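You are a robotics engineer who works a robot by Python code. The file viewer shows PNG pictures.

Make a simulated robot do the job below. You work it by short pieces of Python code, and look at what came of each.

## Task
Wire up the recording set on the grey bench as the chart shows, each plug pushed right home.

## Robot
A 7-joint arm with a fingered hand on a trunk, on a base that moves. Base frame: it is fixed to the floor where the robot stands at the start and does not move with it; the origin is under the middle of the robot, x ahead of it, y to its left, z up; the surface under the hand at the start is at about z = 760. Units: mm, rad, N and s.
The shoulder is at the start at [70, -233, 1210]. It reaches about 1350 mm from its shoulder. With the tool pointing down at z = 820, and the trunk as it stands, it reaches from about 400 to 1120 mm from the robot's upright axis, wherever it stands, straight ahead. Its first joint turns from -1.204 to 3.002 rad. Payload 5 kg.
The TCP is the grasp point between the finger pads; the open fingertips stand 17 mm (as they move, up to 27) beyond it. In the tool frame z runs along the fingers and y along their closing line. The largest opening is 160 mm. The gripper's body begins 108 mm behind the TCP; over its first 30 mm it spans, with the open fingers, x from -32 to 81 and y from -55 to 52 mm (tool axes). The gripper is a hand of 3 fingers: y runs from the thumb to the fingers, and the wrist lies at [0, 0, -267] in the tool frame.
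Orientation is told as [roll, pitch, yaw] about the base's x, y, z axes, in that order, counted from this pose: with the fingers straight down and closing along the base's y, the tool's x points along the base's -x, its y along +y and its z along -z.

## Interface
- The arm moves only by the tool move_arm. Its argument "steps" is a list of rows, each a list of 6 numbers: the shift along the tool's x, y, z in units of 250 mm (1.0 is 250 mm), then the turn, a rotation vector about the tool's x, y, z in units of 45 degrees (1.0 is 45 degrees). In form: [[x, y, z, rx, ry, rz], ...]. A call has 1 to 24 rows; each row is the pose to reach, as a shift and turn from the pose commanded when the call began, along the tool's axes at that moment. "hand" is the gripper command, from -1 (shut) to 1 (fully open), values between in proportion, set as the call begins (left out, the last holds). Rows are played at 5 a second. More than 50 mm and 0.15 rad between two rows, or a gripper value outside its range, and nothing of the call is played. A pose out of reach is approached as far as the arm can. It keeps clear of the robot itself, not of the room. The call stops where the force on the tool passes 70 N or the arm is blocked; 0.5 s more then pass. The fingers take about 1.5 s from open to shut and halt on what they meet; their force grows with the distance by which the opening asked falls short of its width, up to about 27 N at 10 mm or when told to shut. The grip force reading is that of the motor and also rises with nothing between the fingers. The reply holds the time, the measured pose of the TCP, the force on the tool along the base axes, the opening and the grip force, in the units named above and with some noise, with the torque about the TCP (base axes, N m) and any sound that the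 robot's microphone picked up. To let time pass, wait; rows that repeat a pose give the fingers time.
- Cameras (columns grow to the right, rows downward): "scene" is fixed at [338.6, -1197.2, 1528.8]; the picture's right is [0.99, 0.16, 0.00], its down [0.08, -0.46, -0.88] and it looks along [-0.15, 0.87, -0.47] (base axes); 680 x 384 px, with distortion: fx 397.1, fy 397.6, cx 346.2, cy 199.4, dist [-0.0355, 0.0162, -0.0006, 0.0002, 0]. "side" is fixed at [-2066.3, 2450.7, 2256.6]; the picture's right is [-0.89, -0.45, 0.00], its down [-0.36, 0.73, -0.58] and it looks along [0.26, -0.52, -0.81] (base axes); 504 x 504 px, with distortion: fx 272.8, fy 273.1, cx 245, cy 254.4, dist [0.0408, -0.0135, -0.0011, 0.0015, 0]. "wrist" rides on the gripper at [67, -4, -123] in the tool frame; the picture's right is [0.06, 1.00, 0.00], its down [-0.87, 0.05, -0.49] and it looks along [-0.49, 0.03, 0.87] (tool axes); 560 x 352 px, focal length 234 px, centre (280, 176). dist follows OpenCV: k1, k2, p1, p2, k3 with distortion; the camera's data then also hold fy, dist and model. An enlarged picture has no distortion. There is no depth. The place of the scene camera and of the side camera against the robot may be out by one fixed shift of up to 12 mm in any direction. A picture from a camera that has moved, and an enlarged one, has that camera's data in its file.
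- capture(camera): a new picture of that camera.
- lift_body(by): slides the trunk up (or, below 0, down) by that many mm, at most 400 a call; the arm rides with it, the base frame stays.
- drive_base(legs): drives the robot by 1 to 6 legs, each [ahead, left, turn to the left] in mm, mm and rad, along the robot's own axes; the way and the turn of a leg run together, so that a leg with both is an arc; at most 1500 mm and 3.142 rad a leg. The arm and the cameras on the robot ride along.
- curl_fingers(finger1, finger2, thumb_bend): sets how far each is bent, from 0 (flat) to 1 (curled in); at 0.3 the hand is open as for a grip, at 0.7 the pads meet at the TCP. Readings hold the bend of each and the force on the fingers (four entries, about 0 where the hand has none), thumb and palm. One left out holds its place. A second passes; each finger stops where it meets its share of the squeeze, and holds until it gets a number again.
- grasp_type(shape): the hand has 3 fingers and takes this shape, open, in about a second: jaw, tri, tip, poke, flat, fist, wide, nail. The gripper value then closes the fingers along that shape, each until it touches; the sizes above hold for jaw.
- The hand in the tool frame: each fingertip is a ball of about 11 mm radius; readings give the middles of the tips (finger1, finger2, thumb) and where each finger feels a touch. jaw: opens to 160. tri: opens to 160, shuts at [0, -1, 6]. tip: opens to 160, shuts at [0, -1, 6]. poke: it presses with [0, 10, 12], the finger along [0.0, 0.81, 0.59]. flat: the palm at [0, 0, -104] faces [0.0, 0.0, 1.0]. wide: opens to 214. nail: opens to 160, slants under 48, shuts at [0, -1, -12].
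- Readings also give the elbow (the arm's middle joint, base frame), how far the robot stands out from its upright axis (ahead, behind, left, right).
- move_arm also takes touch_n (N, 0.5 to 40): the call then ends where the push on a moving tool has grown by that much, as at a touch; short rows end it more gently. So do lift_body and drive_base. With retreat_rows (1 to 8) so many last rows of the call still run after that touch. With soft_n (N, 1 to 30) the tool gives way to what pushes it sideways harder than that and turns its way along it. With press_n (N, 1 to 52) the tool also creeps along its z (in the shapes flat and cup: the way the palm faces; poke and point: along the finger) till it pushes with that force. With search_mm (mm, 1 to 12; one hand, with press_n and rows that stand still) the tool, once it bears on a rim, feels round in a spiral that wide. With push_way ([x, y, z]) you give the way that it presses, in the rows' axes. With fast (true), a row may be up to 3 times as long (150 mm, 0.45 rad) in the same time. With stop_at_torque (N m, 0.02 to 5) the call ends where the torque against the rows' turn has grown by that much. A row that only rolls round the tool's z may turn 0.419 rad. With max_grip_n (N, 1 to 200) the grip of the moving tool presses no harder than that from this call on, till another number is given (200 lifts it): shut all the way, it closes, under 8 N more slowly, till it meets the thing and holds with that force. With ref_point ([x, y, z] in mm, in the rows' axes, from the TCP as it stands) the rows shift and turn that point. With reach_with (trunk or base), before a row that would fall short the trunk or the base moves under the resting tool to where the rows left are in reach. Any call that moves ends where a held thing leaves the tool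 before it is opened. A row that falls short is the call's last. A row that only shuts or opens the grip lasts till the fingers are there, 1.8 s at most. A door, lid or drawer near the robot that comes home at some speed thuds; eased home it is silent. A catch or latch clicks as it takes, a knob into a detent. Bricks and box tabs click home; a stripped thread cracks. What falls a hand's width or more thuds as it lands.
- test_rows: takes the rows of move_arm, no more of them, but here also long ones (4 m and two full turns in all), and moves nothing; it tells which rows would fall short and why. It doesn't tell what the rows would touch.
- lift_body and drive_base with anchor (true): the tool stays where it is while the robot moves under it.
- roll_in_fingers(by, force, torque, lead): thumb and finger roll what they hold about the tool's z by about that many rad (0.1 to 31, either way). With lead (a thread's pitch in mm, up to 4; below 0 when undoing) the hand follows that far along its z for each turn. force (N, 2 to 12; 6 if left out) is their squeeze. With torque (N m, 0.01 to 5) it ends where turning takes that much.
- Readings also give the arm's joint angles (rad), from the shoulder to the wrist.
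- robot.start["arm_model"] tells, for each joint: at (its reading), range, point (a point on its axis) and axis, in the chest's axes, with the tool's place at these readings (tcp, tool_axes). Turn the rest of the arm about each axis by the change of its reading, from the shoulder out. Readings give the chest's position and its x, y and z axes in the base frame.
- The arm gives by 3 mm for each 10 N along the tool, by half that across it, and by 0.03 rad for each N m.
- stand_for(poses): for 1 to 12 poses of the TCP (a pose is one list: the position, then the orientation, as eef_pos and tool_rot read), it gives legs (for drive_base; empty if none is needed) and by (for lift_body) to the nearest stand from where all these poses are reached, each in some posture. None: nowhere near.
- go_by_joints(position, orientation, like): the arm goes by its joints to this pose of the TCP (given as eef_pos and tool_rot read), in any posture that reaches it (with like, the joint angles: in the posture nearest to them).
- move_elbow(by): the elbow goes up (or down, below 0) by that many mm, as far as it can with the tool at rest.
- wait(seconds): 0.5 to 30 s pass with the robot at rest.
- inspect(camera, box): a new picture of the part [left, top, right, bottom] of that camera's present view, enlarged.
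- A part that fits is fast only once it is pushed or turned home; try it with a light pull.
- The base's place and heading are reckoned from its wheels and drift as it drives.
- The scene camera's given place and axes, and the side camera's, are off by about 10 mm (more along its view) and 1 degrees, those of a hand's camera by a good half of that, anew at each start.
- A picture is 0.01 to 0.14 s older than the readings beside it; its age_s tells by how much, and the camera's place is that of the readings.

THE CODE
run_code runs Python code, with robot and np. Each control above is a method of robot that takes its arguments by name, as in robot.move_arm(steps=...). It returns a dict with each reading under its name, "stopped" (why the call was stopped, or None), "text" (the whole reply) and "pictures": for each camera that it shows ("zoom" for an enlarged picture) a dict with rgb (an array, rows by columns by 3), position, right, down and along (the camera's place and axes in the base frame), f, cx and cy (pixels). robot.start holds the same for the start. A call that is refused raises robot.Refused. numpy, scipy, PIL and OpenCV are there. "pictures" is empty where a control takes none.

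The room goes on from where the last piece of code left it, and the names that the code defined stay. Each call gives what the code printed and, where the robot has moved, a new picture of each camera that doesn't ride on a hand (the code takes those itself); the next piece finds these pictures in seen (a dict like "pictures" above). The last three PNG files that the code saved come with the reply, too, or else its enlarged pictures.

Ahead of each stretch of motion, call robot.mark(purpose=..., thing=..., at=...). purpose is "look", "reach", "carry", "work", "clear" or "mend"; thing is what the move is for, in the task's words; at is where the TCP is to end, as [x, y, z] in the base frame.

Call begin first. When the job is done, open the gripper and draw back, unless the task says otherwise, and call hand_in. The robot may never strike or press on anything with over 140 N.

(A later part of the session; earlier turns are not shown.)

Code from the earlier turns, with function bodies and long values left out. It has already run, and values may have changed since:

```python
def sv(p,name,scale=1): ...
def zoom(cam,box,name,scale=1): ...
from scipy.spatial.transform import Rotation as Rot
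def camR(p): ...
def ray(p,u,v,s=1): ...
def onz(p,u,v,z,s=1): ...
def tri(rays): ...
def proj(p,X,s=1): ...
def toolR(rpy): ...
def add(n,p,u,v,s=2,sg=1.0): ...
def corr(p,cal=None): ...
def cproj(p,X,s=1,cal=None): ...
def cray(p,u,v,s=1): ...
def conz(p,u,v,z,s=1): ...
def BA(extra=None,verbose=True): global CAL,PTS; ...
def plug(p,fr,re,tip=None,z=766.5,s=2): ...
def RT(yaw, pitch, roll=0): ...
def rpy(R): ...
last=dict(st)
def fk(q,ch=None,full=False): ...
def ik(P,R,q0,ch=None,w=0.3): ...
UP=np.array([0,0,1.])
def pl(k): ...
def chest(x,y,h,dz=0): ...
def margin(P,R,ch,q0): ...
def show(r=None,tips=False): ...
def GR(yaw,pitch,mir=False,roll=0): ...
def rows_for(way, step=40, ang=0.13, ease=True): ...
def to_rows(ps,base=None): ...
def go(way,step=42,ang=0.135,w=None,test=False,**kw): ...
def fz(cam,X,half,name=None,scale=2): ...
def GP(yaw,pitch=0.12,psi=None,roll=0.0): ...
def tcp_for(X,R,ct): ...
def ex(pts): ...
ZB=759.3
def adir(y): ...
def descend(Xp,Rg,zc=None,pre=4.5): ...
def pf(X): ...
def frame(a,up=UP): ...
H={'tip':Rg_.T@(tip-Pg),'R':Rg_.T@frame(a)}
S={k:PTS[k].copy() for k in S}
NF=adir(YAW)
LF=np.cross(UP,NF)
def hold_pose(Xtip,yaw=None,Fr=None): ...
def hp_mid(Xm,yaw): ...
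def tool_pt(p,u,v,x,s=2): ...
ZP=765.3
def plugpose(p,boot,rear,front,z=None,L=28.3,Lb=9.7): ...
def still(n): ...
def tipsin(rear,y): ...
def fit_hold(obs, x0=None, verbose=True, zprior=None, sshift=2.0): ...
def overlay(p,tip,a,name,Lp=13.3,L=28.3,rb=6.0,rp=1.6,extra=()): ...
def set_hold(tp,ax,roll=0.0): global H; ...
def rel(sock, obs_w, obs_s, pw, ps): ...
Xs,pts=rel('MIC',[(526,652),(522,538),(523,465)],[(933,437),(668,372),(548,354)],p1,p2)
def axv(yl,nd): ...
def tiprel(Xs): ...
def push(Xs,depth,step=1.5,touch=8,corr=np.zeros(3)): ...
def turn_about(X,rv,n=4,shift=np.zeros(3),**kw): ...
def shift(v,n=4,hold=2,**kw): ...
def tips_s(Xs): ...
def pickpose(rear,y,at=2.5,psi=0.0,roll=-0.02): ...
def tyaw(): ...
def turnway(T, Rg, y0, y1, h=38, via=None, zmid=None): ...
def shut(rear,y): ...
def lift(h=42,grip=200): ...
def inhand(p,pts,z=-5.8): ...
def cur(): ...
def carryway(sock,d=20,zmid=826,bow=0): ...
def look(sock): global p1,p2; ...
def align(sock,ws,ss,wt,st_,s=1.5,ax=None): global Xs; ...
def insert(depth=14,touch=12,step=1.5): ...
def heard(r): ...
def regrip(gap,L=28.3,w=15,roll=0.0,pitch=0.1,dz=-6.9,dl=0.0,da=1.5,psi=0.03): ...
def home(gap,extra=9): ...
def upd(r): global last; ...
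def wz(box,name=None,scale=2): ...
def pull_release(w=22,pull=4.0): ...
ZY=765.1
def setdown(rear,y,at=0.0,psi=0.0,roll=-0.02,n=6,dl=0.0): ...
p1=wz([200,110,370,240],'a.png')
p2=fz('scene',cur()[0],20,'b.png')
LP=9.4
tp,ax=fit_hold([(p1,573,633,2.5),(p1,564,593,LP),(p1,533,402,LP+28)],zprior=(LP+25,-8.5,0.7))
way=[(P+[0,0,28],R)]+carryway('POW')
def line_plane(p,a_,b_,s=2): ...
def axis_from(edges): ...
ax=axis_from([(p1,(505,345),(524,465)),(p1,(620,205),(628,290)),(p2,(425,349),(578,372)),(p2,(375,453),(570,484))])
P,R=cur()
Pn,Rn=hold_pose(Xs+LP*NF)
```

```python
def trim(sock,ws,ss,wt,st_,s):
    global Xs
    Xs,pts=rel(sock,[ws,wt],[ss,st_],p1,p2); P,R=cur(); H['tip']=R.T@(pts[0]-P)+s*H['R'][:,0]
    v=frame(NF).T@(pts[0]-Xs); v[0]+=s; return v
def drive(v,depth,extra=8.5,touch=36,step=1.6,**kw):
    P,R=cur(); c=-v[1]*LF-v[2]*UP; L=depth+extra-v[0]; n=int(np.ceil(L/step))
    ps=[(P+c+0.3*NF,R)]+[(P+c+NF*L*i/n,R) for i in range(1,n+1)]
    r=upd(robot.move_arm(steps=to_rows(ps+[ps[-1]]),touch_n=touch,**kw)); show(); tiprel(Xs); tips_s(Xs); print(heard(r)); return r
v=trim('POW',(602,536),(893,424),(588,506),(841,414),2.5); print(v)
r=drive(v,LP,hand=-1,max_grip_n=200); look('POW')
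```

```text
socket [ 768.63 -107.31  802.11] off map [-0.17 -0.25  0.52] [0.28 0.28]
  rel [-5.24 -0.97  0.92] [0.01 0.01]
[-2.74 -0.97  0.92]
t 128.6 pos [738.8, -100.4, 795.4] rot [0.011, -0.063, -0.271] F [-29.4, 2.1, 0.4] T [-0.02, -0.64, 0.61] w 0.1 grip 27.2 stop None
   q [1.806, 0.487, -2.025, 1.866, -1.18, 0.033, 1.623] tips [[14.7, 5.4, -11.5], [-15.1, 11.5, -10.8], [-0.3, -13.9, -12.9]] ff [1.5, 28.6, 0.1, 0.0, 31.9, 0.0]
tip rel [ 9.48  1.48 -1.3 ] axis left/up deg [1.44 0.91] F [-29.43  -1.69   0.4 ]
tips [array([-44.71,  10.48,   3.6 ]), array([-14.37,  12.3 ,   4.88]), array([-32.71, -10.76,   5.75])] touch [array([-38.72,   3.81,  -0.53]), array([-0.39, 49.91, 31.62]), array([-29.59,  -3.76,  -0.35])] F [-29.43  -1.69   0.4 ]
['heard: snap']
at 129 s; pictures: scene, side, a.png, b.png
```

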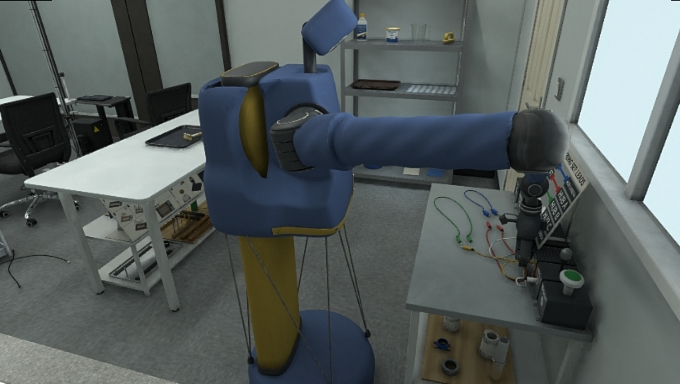

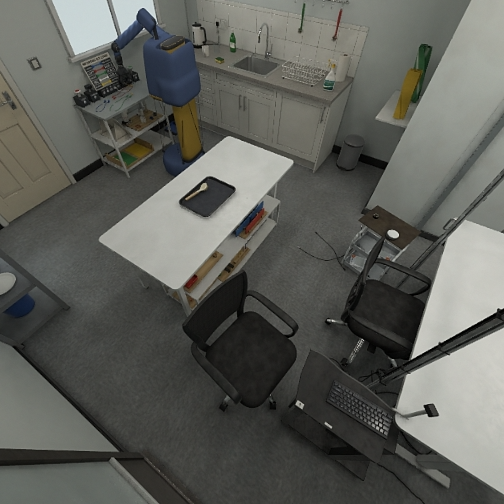

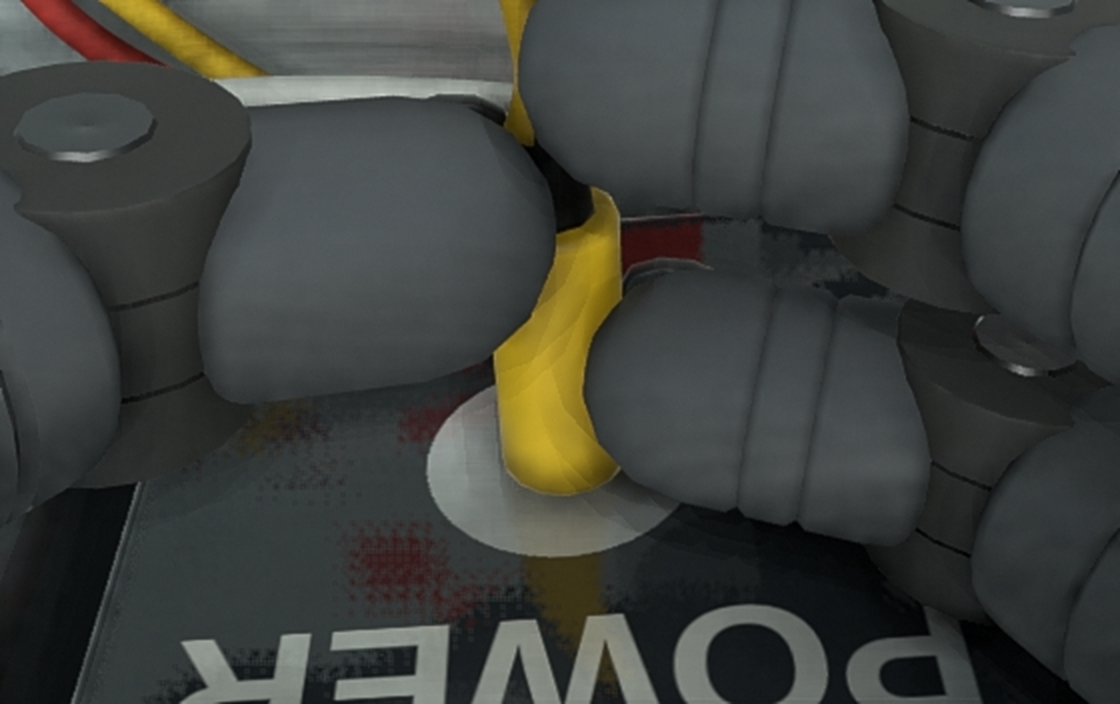

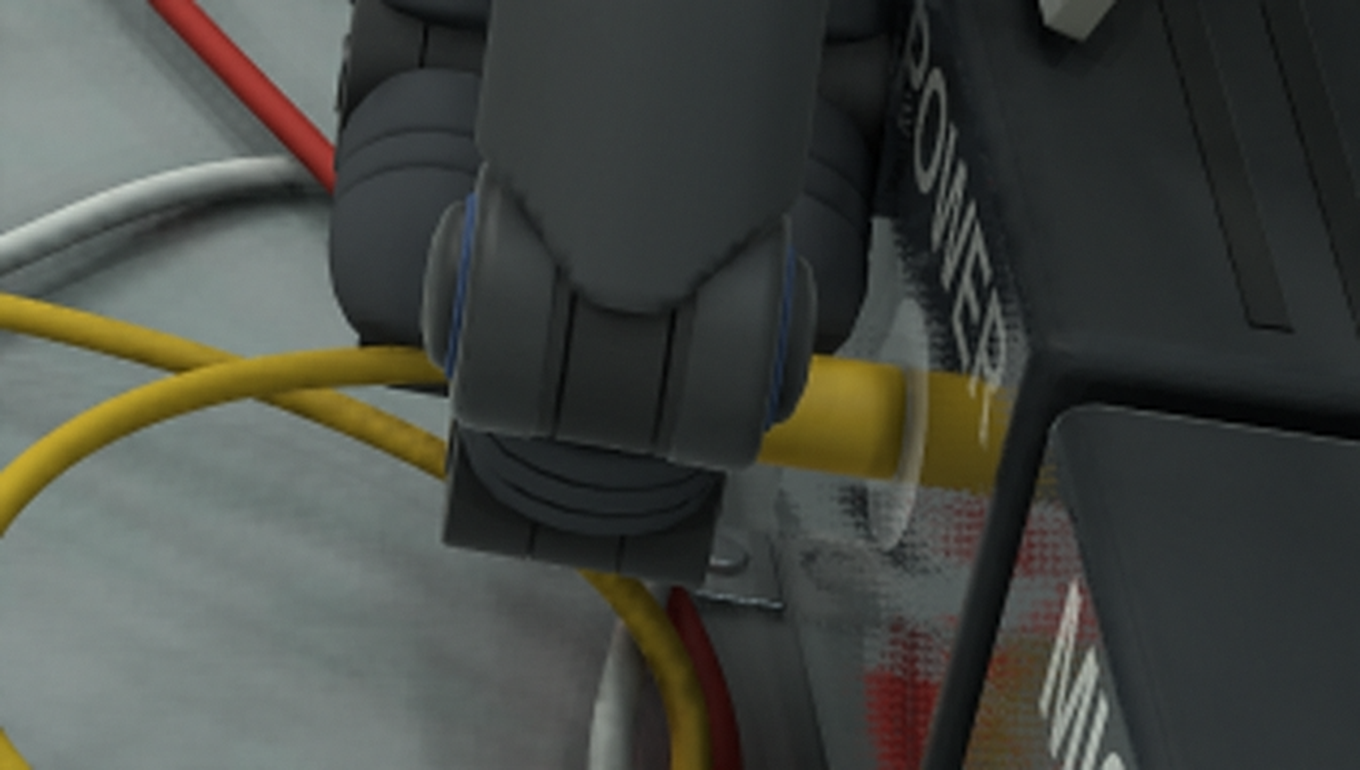

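```python
pull_release()
q1=fz('scene',[590,10,765],24,'a.png')
```

```text
t 129.7 pos [739.2, -99.6, 797.1] rot [0.012, -0.062, -0.28] F [1.8, -0.2, -1.3] T [-0.07, -0.18, 0.48] w 0.1 grip 27.5 stop None
   q [1.806, 0.489, -2.018, 1.874, -1.187, 0.033, 1.639] tips [[15.0, 3.4, -10.7], [-15.1, 11.5, -10.8], [-0.3, -13.9, -12.9]] ff [0.5, 21.7, 0.0, 0.0, 24.1, 0.0]
[]
tips [array([-45.77,   9.33,   3.94]), array([-14.86,  12.79,   5.99]), array([-33.42, -10.09,   6.88])] touch [array([-39.26,   3.32,   0.13]), array([-10.93,   5.49,  -0.29]), array([-27.72,  -3.39,   0.14])] F [ 1.81  0.03 -1.3 ]
t 130.8 pos [737.3, -100.7, 796.2] rot [0.01, -0.056, -0.29] F [-6.6, -3.2, -1.7] T [0.04, -0.26, 0.25] w 22.7 grip 0.1 stop None
   q [1.805, 0.489, -2.018, 1.873, -1.189, 0.037, 1.648] tips [[15.2, 21.8, -11.6], [-14.7, 21.2, -13.5], [0.3, -23.9, -13.2]] ff [0.0, 6.6, 0.0, 0.0, 0.0, 0.0]
at 131 s; pictures: scene, side, a.png
```

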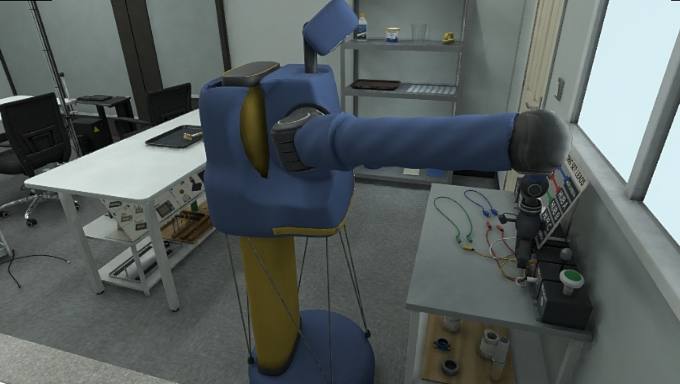

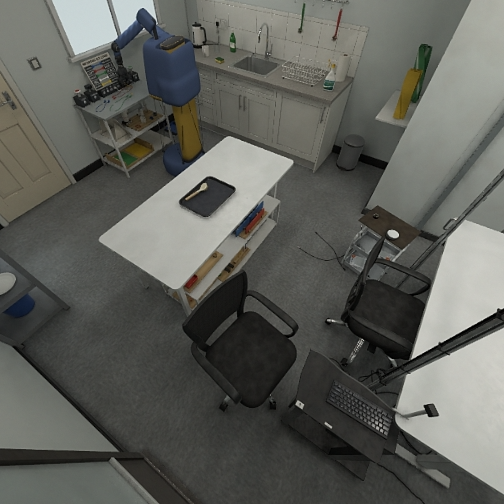

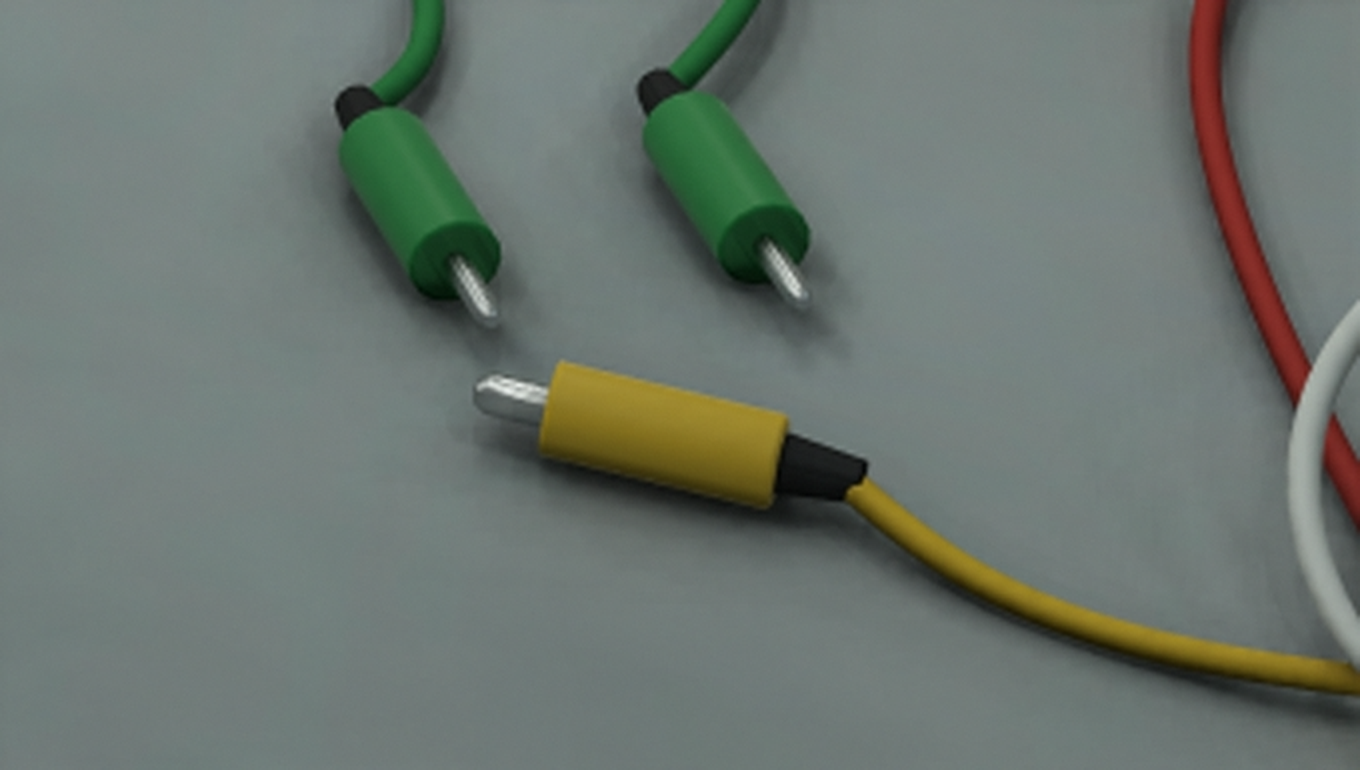

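```python
rear,y=plugpose(q1,(860,480),(780,461),(549,409),z=ZY,L=28); y%=2*np.pi
a=adir(y); l=np.cross(UP,a)
for nm,uv in [('g2 tip',(803,300)),('g2 front',(763,243)),('g1 tip',(490,318))]:
    d=conz(q1,*uv,ZP,2)-rear; print(nm,d@a,d@l)
def pickpose(rear,y,at=0,psi=0.0,roll=-0.02):
    # lowest tip on the bench; the gap's middle over the plug
    R=GP(y,0,psi=psi,roll=roll); X=rear+at*adir(y)
    zb=min((R@np.array([0,22,-12.]))[2]-10,(R@np.array([0,-23,-12.8]))[2]-11)
    mid=R@np.array([0,-0.6,-8.]); return np.array([X[0]-mid[0],X[1]-mid[1],ZB+0.6-zb]),R
T,Rg=pickpose(rear,y,at=0.3,roll=-0.09); print(T)
P,R=cur()
way=[(P-5*NF+[0,0,6],R),(P-14*NF+[0,0,30],GP(-0.15,0.03,psi=0)),(P-50*NF+[0,15,62],GP(0.5,0.0,psi=0)),(T+[45,-25,65],GP(1.7,0,psi=0)),(T+[5,0,55],GP(2.6,0,psi=0,roll=-0.06)),(T+[0,0,36],Rg)]
robot.mark(purpose='reach',thing='yellow lead, second plug',at=list(T))
go(way)
p1=wz([160,90,380,230],'a.png'); q2=fz('scene',S['POW']-20*NF,18,'b.png')
```

```text
rear [598.33  -2.76 765.1 ] yaw 163.7 boot 9.6 body 27.9
g2 tip 3.1031039438389496 -37.79677129890965
g2 front 9.804978309100514 -49.146642001331415
g1 tip 38.21923578837423 -17.306715368386055
[598.08  -2.56 759.93]
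t 136.1 pos [599.4, 0.0, 797.3] rot [-0.086, -0.001, 2.857] F [0.5, -0.3, -0.2] T [0.0, 0.0, 0.02] w 23.1 grip 0.0 stop None
   q [1.955, 0.328, -2.176, 2.135, -0.908, 0.033, -1.136] tips [[15.2, 21.8, -11.6], [-15.2, 22.3, -11.9], [0.3, -23.9, -13.2]] ff [0.1, 0.0, 0.0, 0.0, 0.0, 0.0]
at 136 s; pictures: scene, side, a.png, b.png
```

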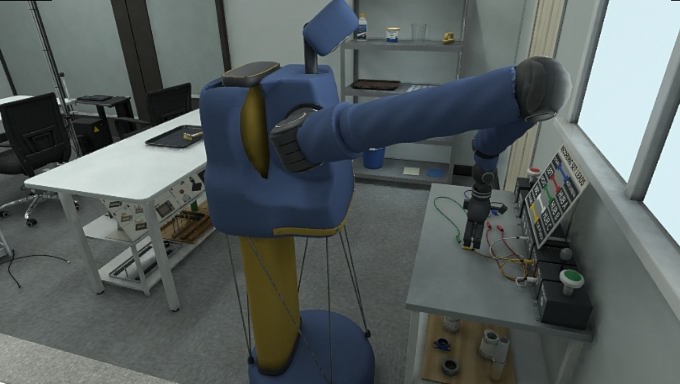

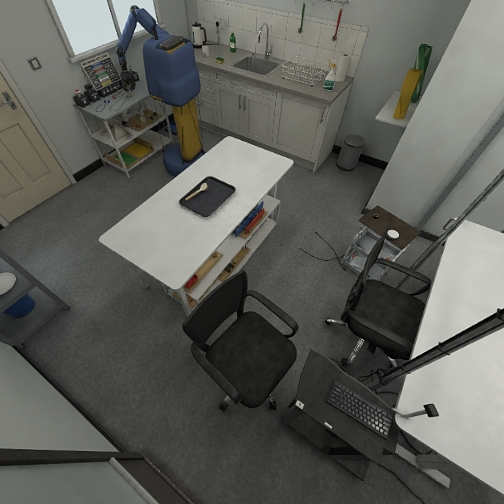

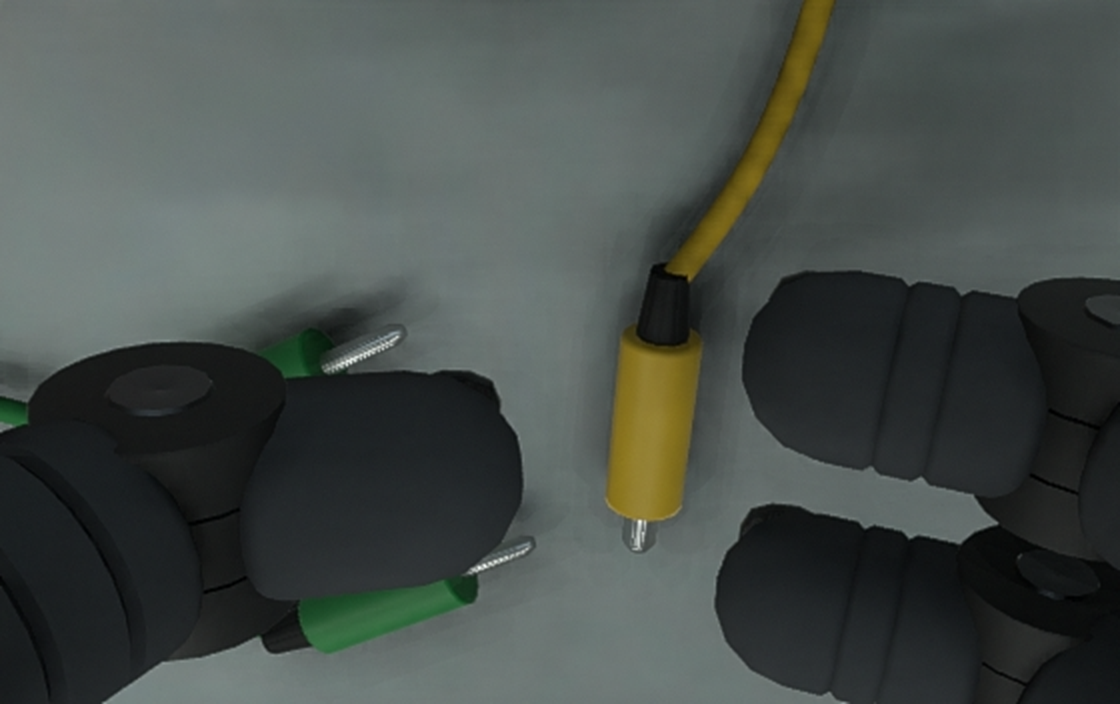

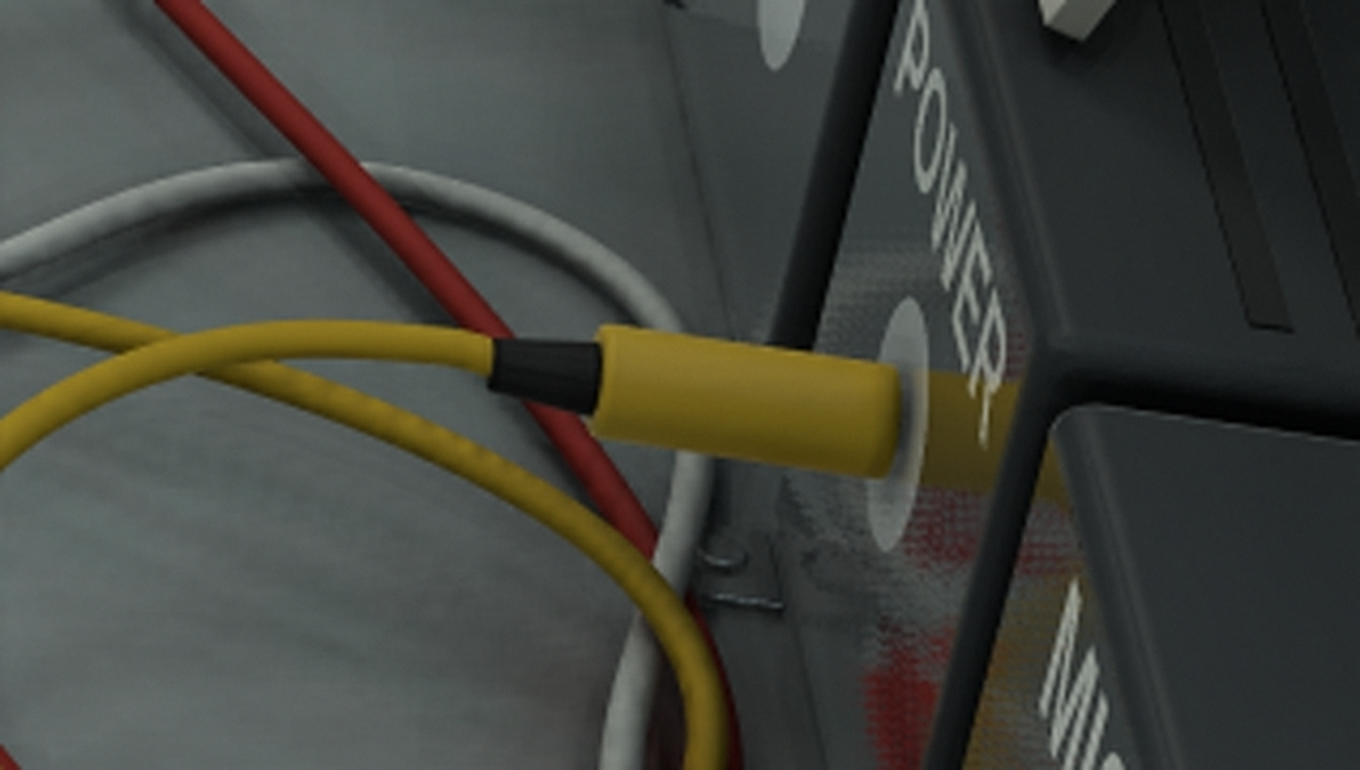

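```python
rear,y=plugpose(p1,(671,274),(662,343),(645,504),z=ZY,L=28); y%=2*np.pi
def setdown(rear,y,at=-1.0,psi=0.0,roll=-0.02,n=6,dl=0.0):
    T,Rg=pickpose(rear,y,at,psi,roll); T=T+dl*np.cross(UP,adir(y))
    go([(T+[0,0,12],Rg),(T+[0,0,2.5],Rg)],step=14)
    upd(robot.move_arm(steps=still(n),press_n=3,push_way=[float(v) for v in cur()[1].T@-UP])); show(); tipsin(rear,y)
setdown(rear,y,at=-1.2,roll=-0.09,dl=1.0)
p1=wz([200,110,370,240],'a.png')
```

```text
rear [594.64  -2.19 765.1 ] yaw 162.7 boot 10.7 body 27.8
t 137.2 pos [596.1, -3.5, 763.1] rot [-0.091, 0.0, 2.839] F [-0.2, 0.7, -0.2] T [0.01, 0.0, 0.0] w 23.1 grip 0.0 stop None
   q [1.911, 0.325, -2.203, 2.133, -0.888, -0.026, -1.131] tips [[15.2, 21.8, -11.6], [-15.2, 22.3, -11.9], [0.3, -23.9, -13.2]] ff [0.0, 0.0, 0.0, 0.1, 0.1, 0.0]
t 138.5 pos [595.8, -4.1, 762.6] rot [-0.091, 0.002, 2.839] F [-0.1, -0.7, 2.9] T [-0.06, 0.0, 0.0] w 23.3 grip 0.1 stop None
   q [1.906, 0.323, -2.204, 2.129, -0.888, -0.031, -1.131] tips [[14.8, 21.1, -11.8], [-15.2, 22.3, -11.9], [0.3, -23.9, -13.2]] ff [1.9, 0.8, 0.1, 0.0, 0.0, 0.0]
tips (along,left,height) [array([-15.51,  22.93,  12.56]), array([14.49, 24.09, 12.49]), array([ -1.06, -21.78,  18.01])] touch [array([-15.43,  22.94,   2.72]), array([14.77, 24.39,  2.52]), None]
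at 139 s; pictures: scene, side, a.png
```

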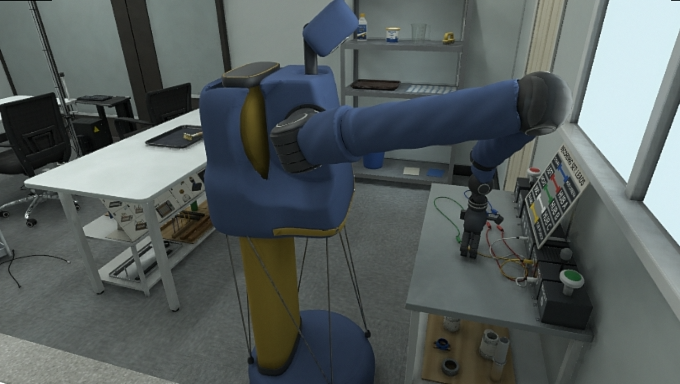

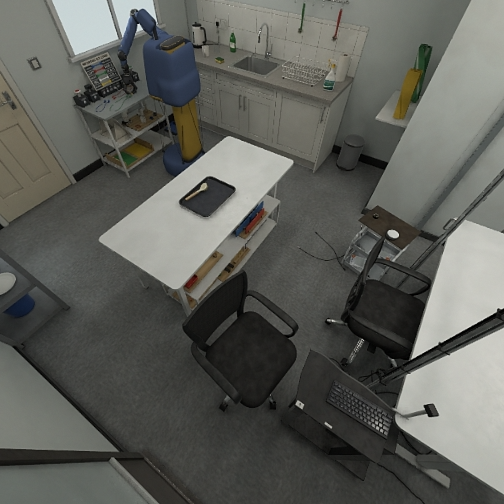

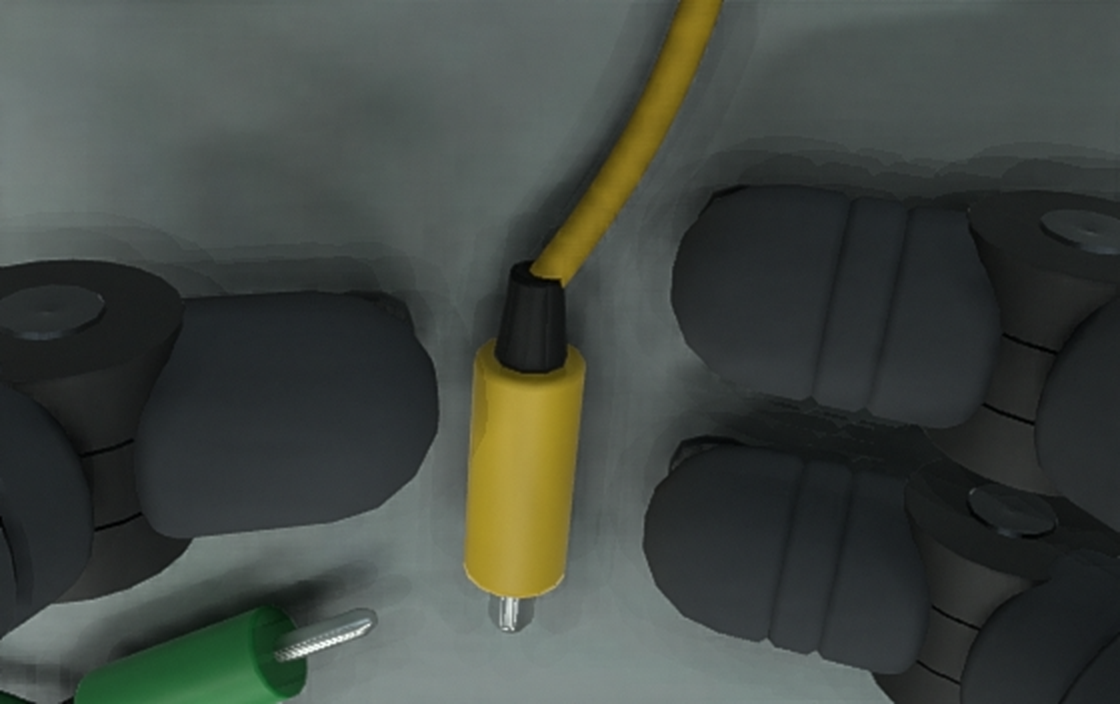

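```python
inhand(p1,[(536,274),(529,361),(515,573)],z=-4.2)
P,R=cur(); a=adir(y); Q=Rot.from_rotvec(a*0.035).as_matrix()
upd(robot.move_arm(steps=to_rows([(P-2.0*a-0.7*UP,Q@R)]*3),press_n=3)); show(); tipsin(rear,y)
shut(rear,y)
p1=wz([200,110,370,240],'b.png')
```

```text
[array([10.8 , -1.92, -4.2 ]), array([ 0.38, -1.99, -4.2 ]), array([-28.7 ,  -1.83,  -4.2 ])]
t 139.3 pos [596.4, -3.9, 760.1] rot [-0.06, -0.001, 2.84] F [-0.6, 0.7, 2.8] T [-0.06, 0.01, -0.05] w 21.6 grip 0.1 stop None
   q [1.908, 0.304, -2.206, 2.112, -0.909, -0.005, -1.127] tips [[14.8, 21.1, -11.8], [-14.5, 21.2, -12.0], [0.3, -23.9, -13.2]] ff [0.9, 1.7, 0.0, 0.1, 0.1, 0.0]
tips (along,left,height) [array([-16.85,  23.23,  10.97]), array([12.45, 23.31, 11.16]), array([ -2.4 , -21.62,  15.06])] touch [array([-16.65,  23.92,   0.81]), array([12.95, 22.15,  1.82]), None]
t 141.1 pos [597.0, -5.0, 758.9] rot [-0.06, -0.003, 2.842] F [-0.7, -0.5, 2.7] T [0.02, 0.07, 0.0] w 4.1 grip 5.0 stop None
   q [1.908, 0.305, -2.206, 2.114, -0.908, -0.007, -1.129] tips [[14.6, 6.9, -12.1], [-15.1, 12.6, -12.6], [0.2, -16.6, -14.3]] ff [0.1, 4.0, 0.0, 0.0, 4.2, 0.1]
tips (along,left,height) [array([-17.01,   9.8 ,  11.21]), array([12.68, 15.54, 11.43]), array([ -2.61, -13.52,  14.85])] touch [None, array([13.7 , 10.76,  5.21]), array([ 0.7 , -6.48, 10.23])]
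at 141 s; pictures: scene, side, b.png
```

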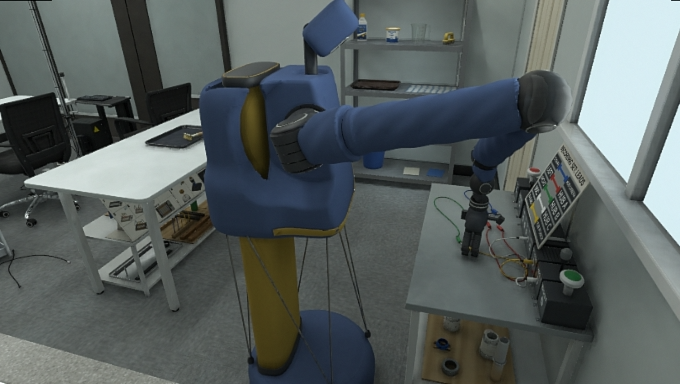

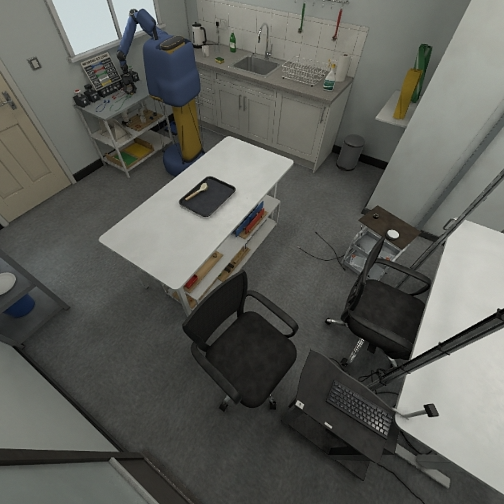

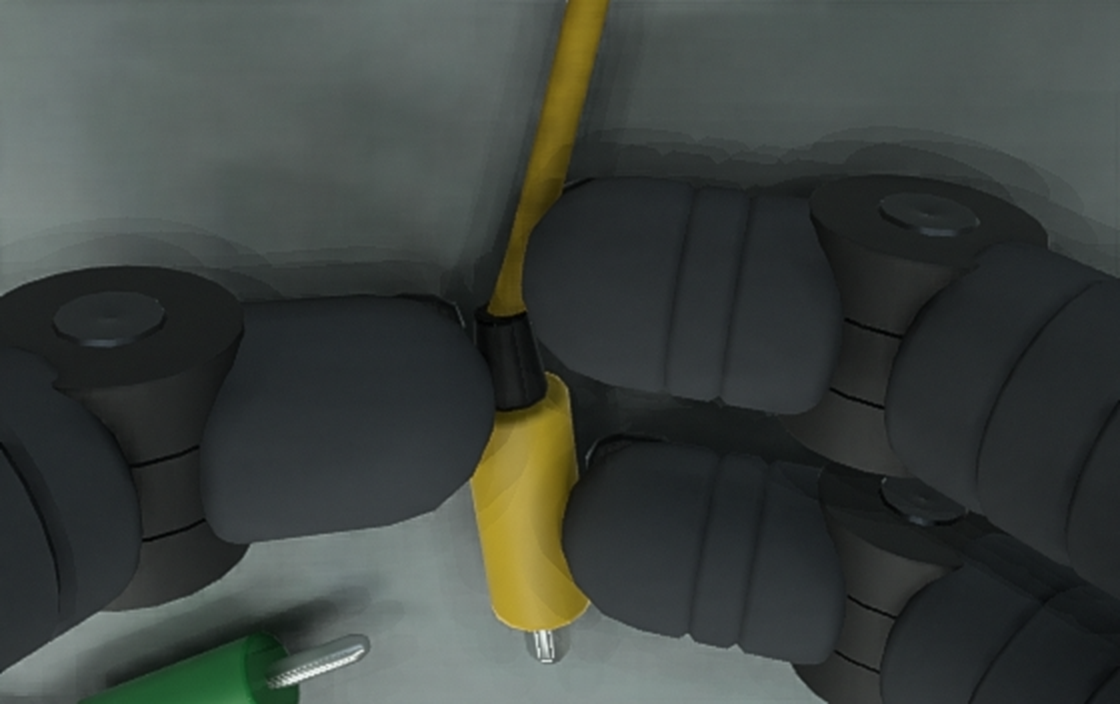

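```python
def set_hold(tp,ax,roll=0.0):
    global H
    F=frame(ax,up=np.array([0,0,-1.]))@Rot.from_euler('x',-roll).as_matrix()
    H={'tip':np.array(tp),'R':F,'roll':roll}
robot.mark(purpose='carry',thing='yellow plug to hub POWER',at=list(S['hPOW']-55*NF))
def firm_lift():
    P,R=cur()
    go([(P+[0,0,12],R)],step=2.0,hand=-1,max_grip_n=24); print(last.get('touch'))
firm_lift()
p1=wz([200,110,370,240],'a.png')
```

```text
t 142.8 pos [597.1, -4.6, 771.7] rot [-0.061, -0.001, 2.837] F [-0.4, -0.4, 0.0] T [-0.01, 0.03, -0.03] w 0.9 grip 11.0 stop None
   q [1.923, 0.311, -2.196, 2.121, -0.916, 0.007, -1.124] tips [[14.7, 5.9, -11.2], [-15.8, 12.9, -11.1], [-0.2, -14.7, -13.6]] ff [0.0, 4.9, 0.1, 0.1, 10.2, 0.1]
[None, [-17.2, 5.3, -6.3], [-2.5, -6.4, -6.5]]
at 143 s; pictures: scene, side, a.png
```

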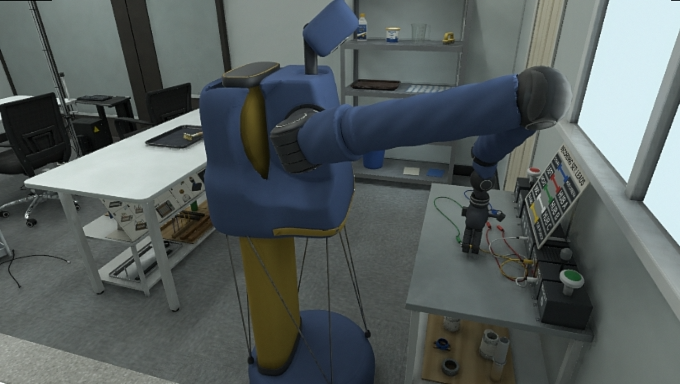

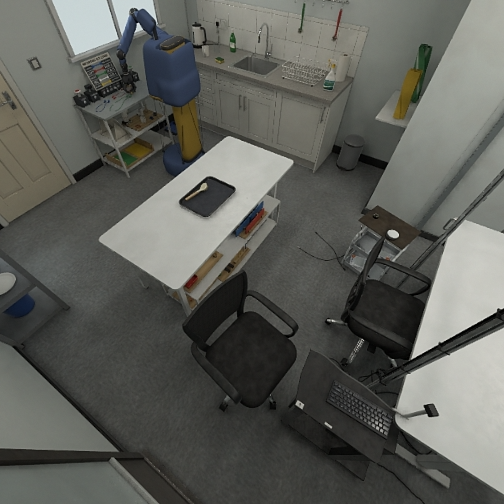

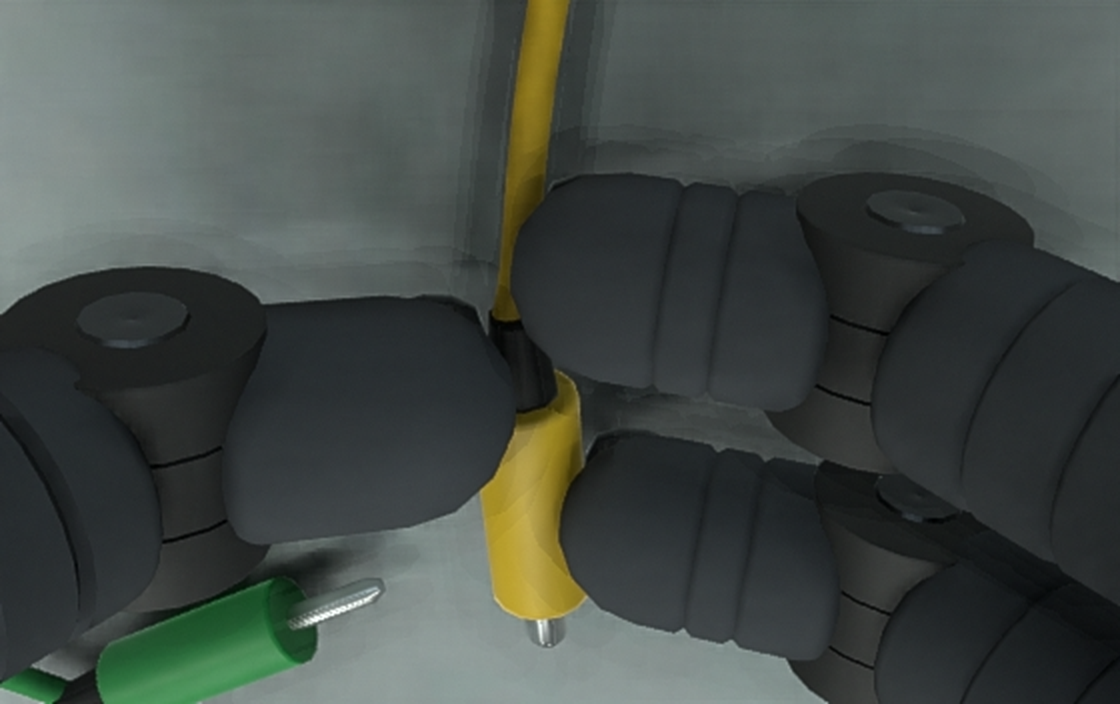

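```python
tp,ax=fit_hold([(p1,547,632,2.5),(p1,541,592,LP),(p1,527,402,LP+28)],zprior=(LP+25,-6.0,0.7))
set_hold(tp,ax,roll=0.14)
P,R=cur()
way=[(P+[0,0,28],R)]+carryway('hPOW',d=16,zmid=822)
go(way); print(last.get('touch')); look('hPOW'); fz('scene',[680,-50,765],60,'c.png');
```

```text
tip [-40.58   2.84  -3.57] yaw(left) 7.5  nose-down 4.1 scene shift [0. 0.] res [-0.47  0.17  0.59 -0.21 -0.12  0.05  0.    0.   -0.01]
t 149.3 pos [725.8, -7.3, 797.0] rot [0.15, -0.06, -0.261] F [-0.6, -0.1, 0.4] T [-0.03, 0.0, 0.02] w 0.0 grip 23.7 stop None
   q [1.731, 0.452, -1.911, 1.895, -1.129, -0.028, 1.686] tips [[15.3, 5.2, -11.3], [-15.0, 12.8, -11.1], [0.3, -14.5, -12.1]] ff [1.1, 12.3, 0.0, 0.0, 22.8, 0.0]
[[8.3, -1.0, -8.0], [-17.1, 4.5, -5.8], [-5.0, -7.8, -6.4]]
at 149 s; pictures: scene, side, a.png, b.png, c.png
```

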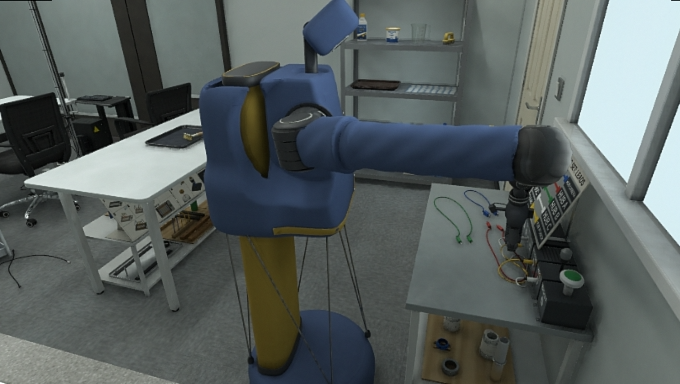

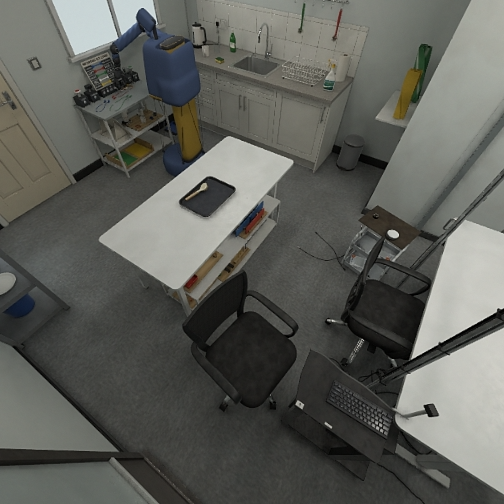

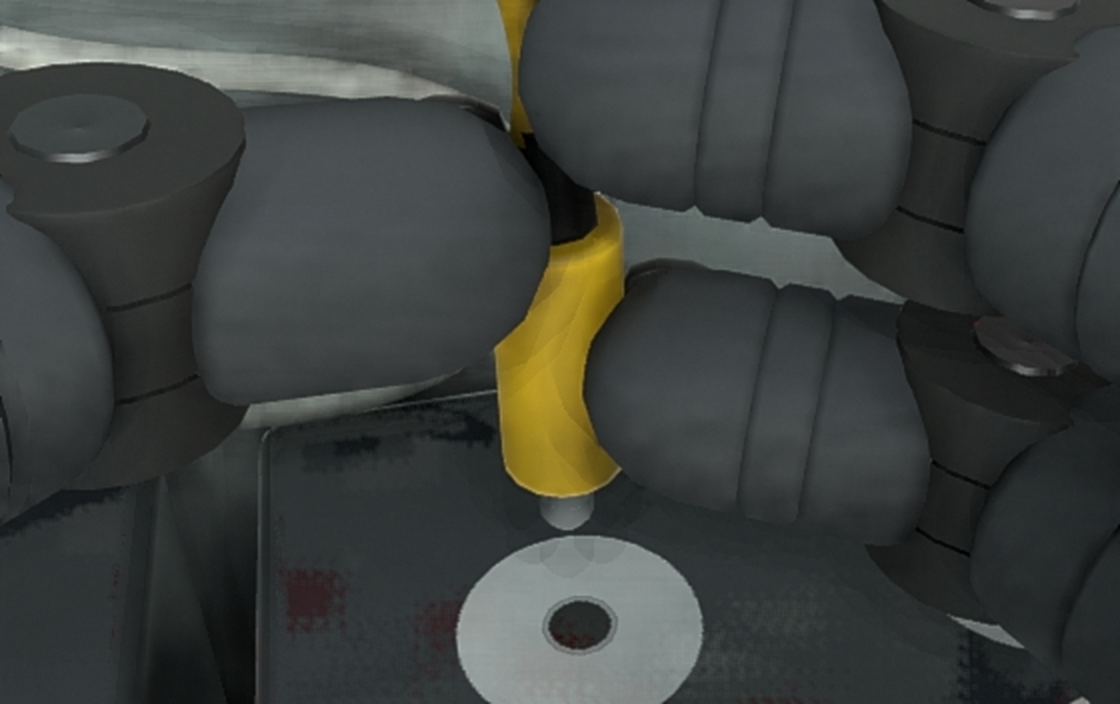

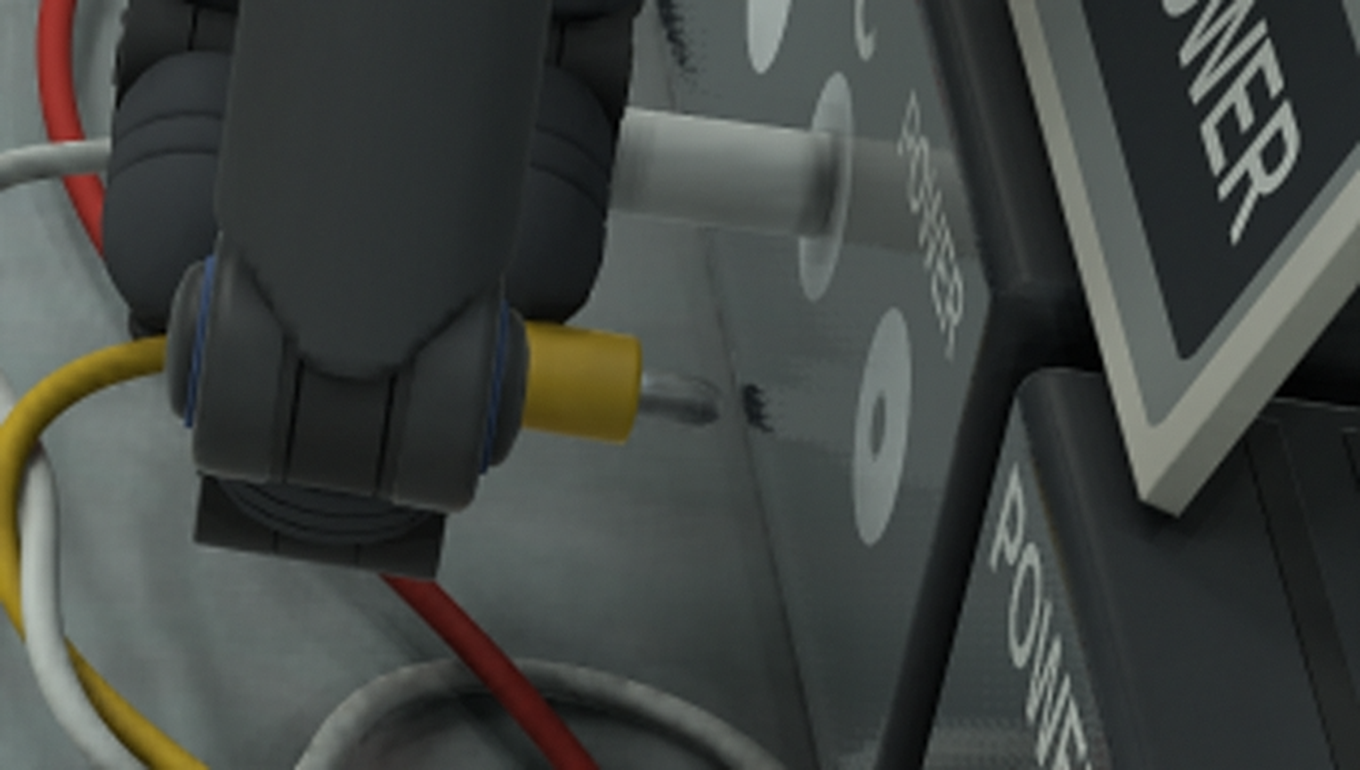

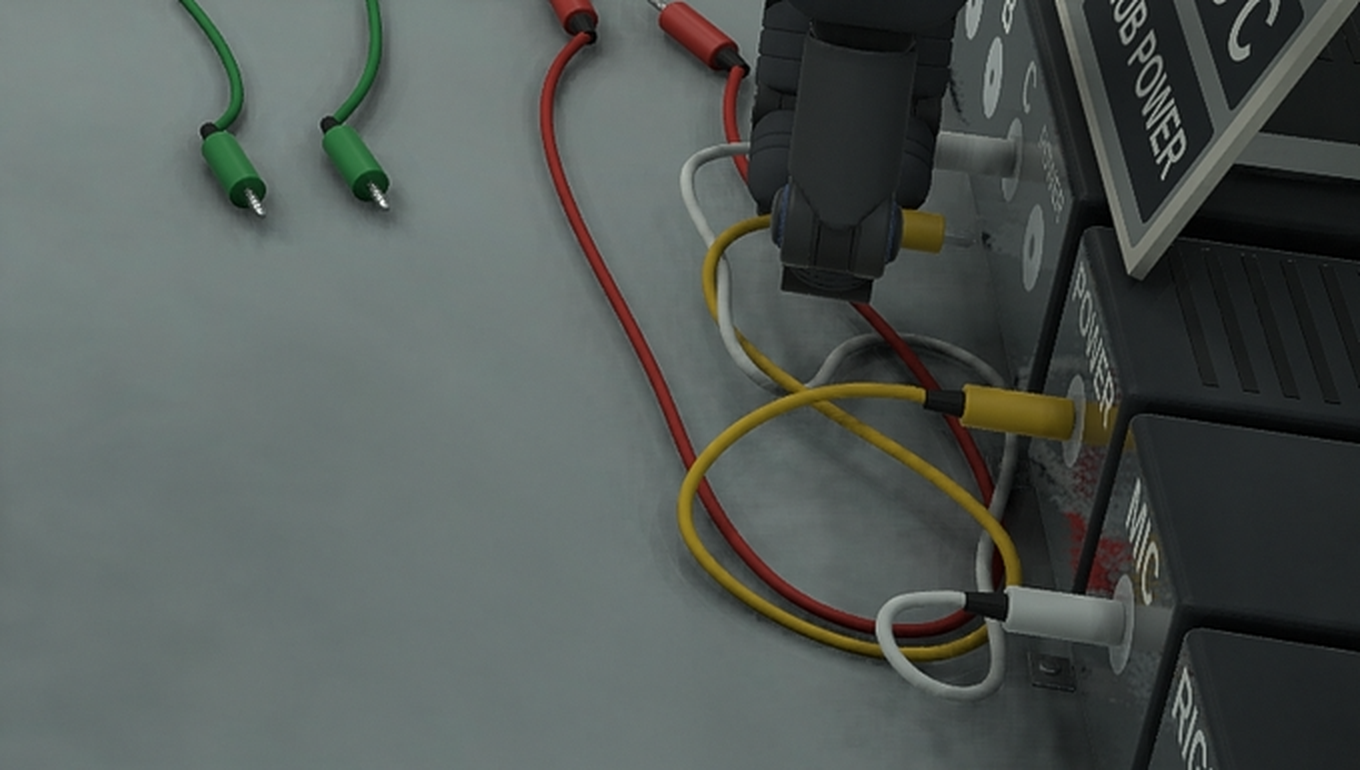

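```python
ax=axis_from([(p1,(497,348),(504,462)),(p1,(622,225),(624,288)),(p2,(528,320),(638,336)),(p2,(524,428),(627,443))])
align('hPOW',(580,625),(877,425),(567,507),(698,400),s=2.5,ax=ax)
def clearance(LP):
    Pn,Rn=hold_pose(Xs+LP*NF); print('at home',[frame(NF).T@(Pn+Rn@np.array(t)-Xs) for t in [[-15,38,-18.5],[-15,55,-53],[0,-39.5,-18.5]]+last['fingertips']])
clearance(LP)
robot.mark(purpose='work',thing='yellow plug into hub POWER',at=list(hold_pose(Xs+LP*NF)[0]))
go([hold_pose(Xs-9*NF),hold_pose(Xs-3*NF)],step=6); v=tiprel(Xs); look('hPOW')
```

```text
axis left/up deg [-1.32  0.45]
in hand yaw 5.8 nose-down 3.8
socket [780.13 -18.13 802.28] off map [-0.22 -0.3   0.24] [0.31 0.31]
  rel [-18.25  -0.48   0.38] [0.12 0.12]
tip in hand [-40.58   2.84  -3.57] -> [-39.78   1.78  -3.25]
at home [array([-12.56,  36.23,  19.06]), array([-13.15,  48.16,  55.62]), array([-35.26, -38.41,   7.01]), array([-45.47,   8.26,   5.62]), array([-14.61,  12.46,   8.08]), array([-32.61, -12.88,   4.31])]
t 150.5 pos [738.4, -7.4, 796.1] rot [0.146, -0.042, -0.245] F [-0.8, -0.6, 0.5] T [-0.02, 0.01, 0.0] w 0.0 grip 23.7 stop None
   q [1.737, 0.443, -1.922, 1.854, -1.121, 0.009, 1.641] tips [[15.3, 5.2, -11.3], [-15.0, 12.8, -11.1], [0.3, -14.5, -12.1]] ff [1.2, 12.2, 0.0, 0.0, 22.9, 0.0]
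tip rel [-3.46  0.87 -0.59] axis left/up deg [-0.34 -0.54] F [-0.72 -0.7   0.5 ]
at 150 s; pictures: scene, side, a.png, b.png
```

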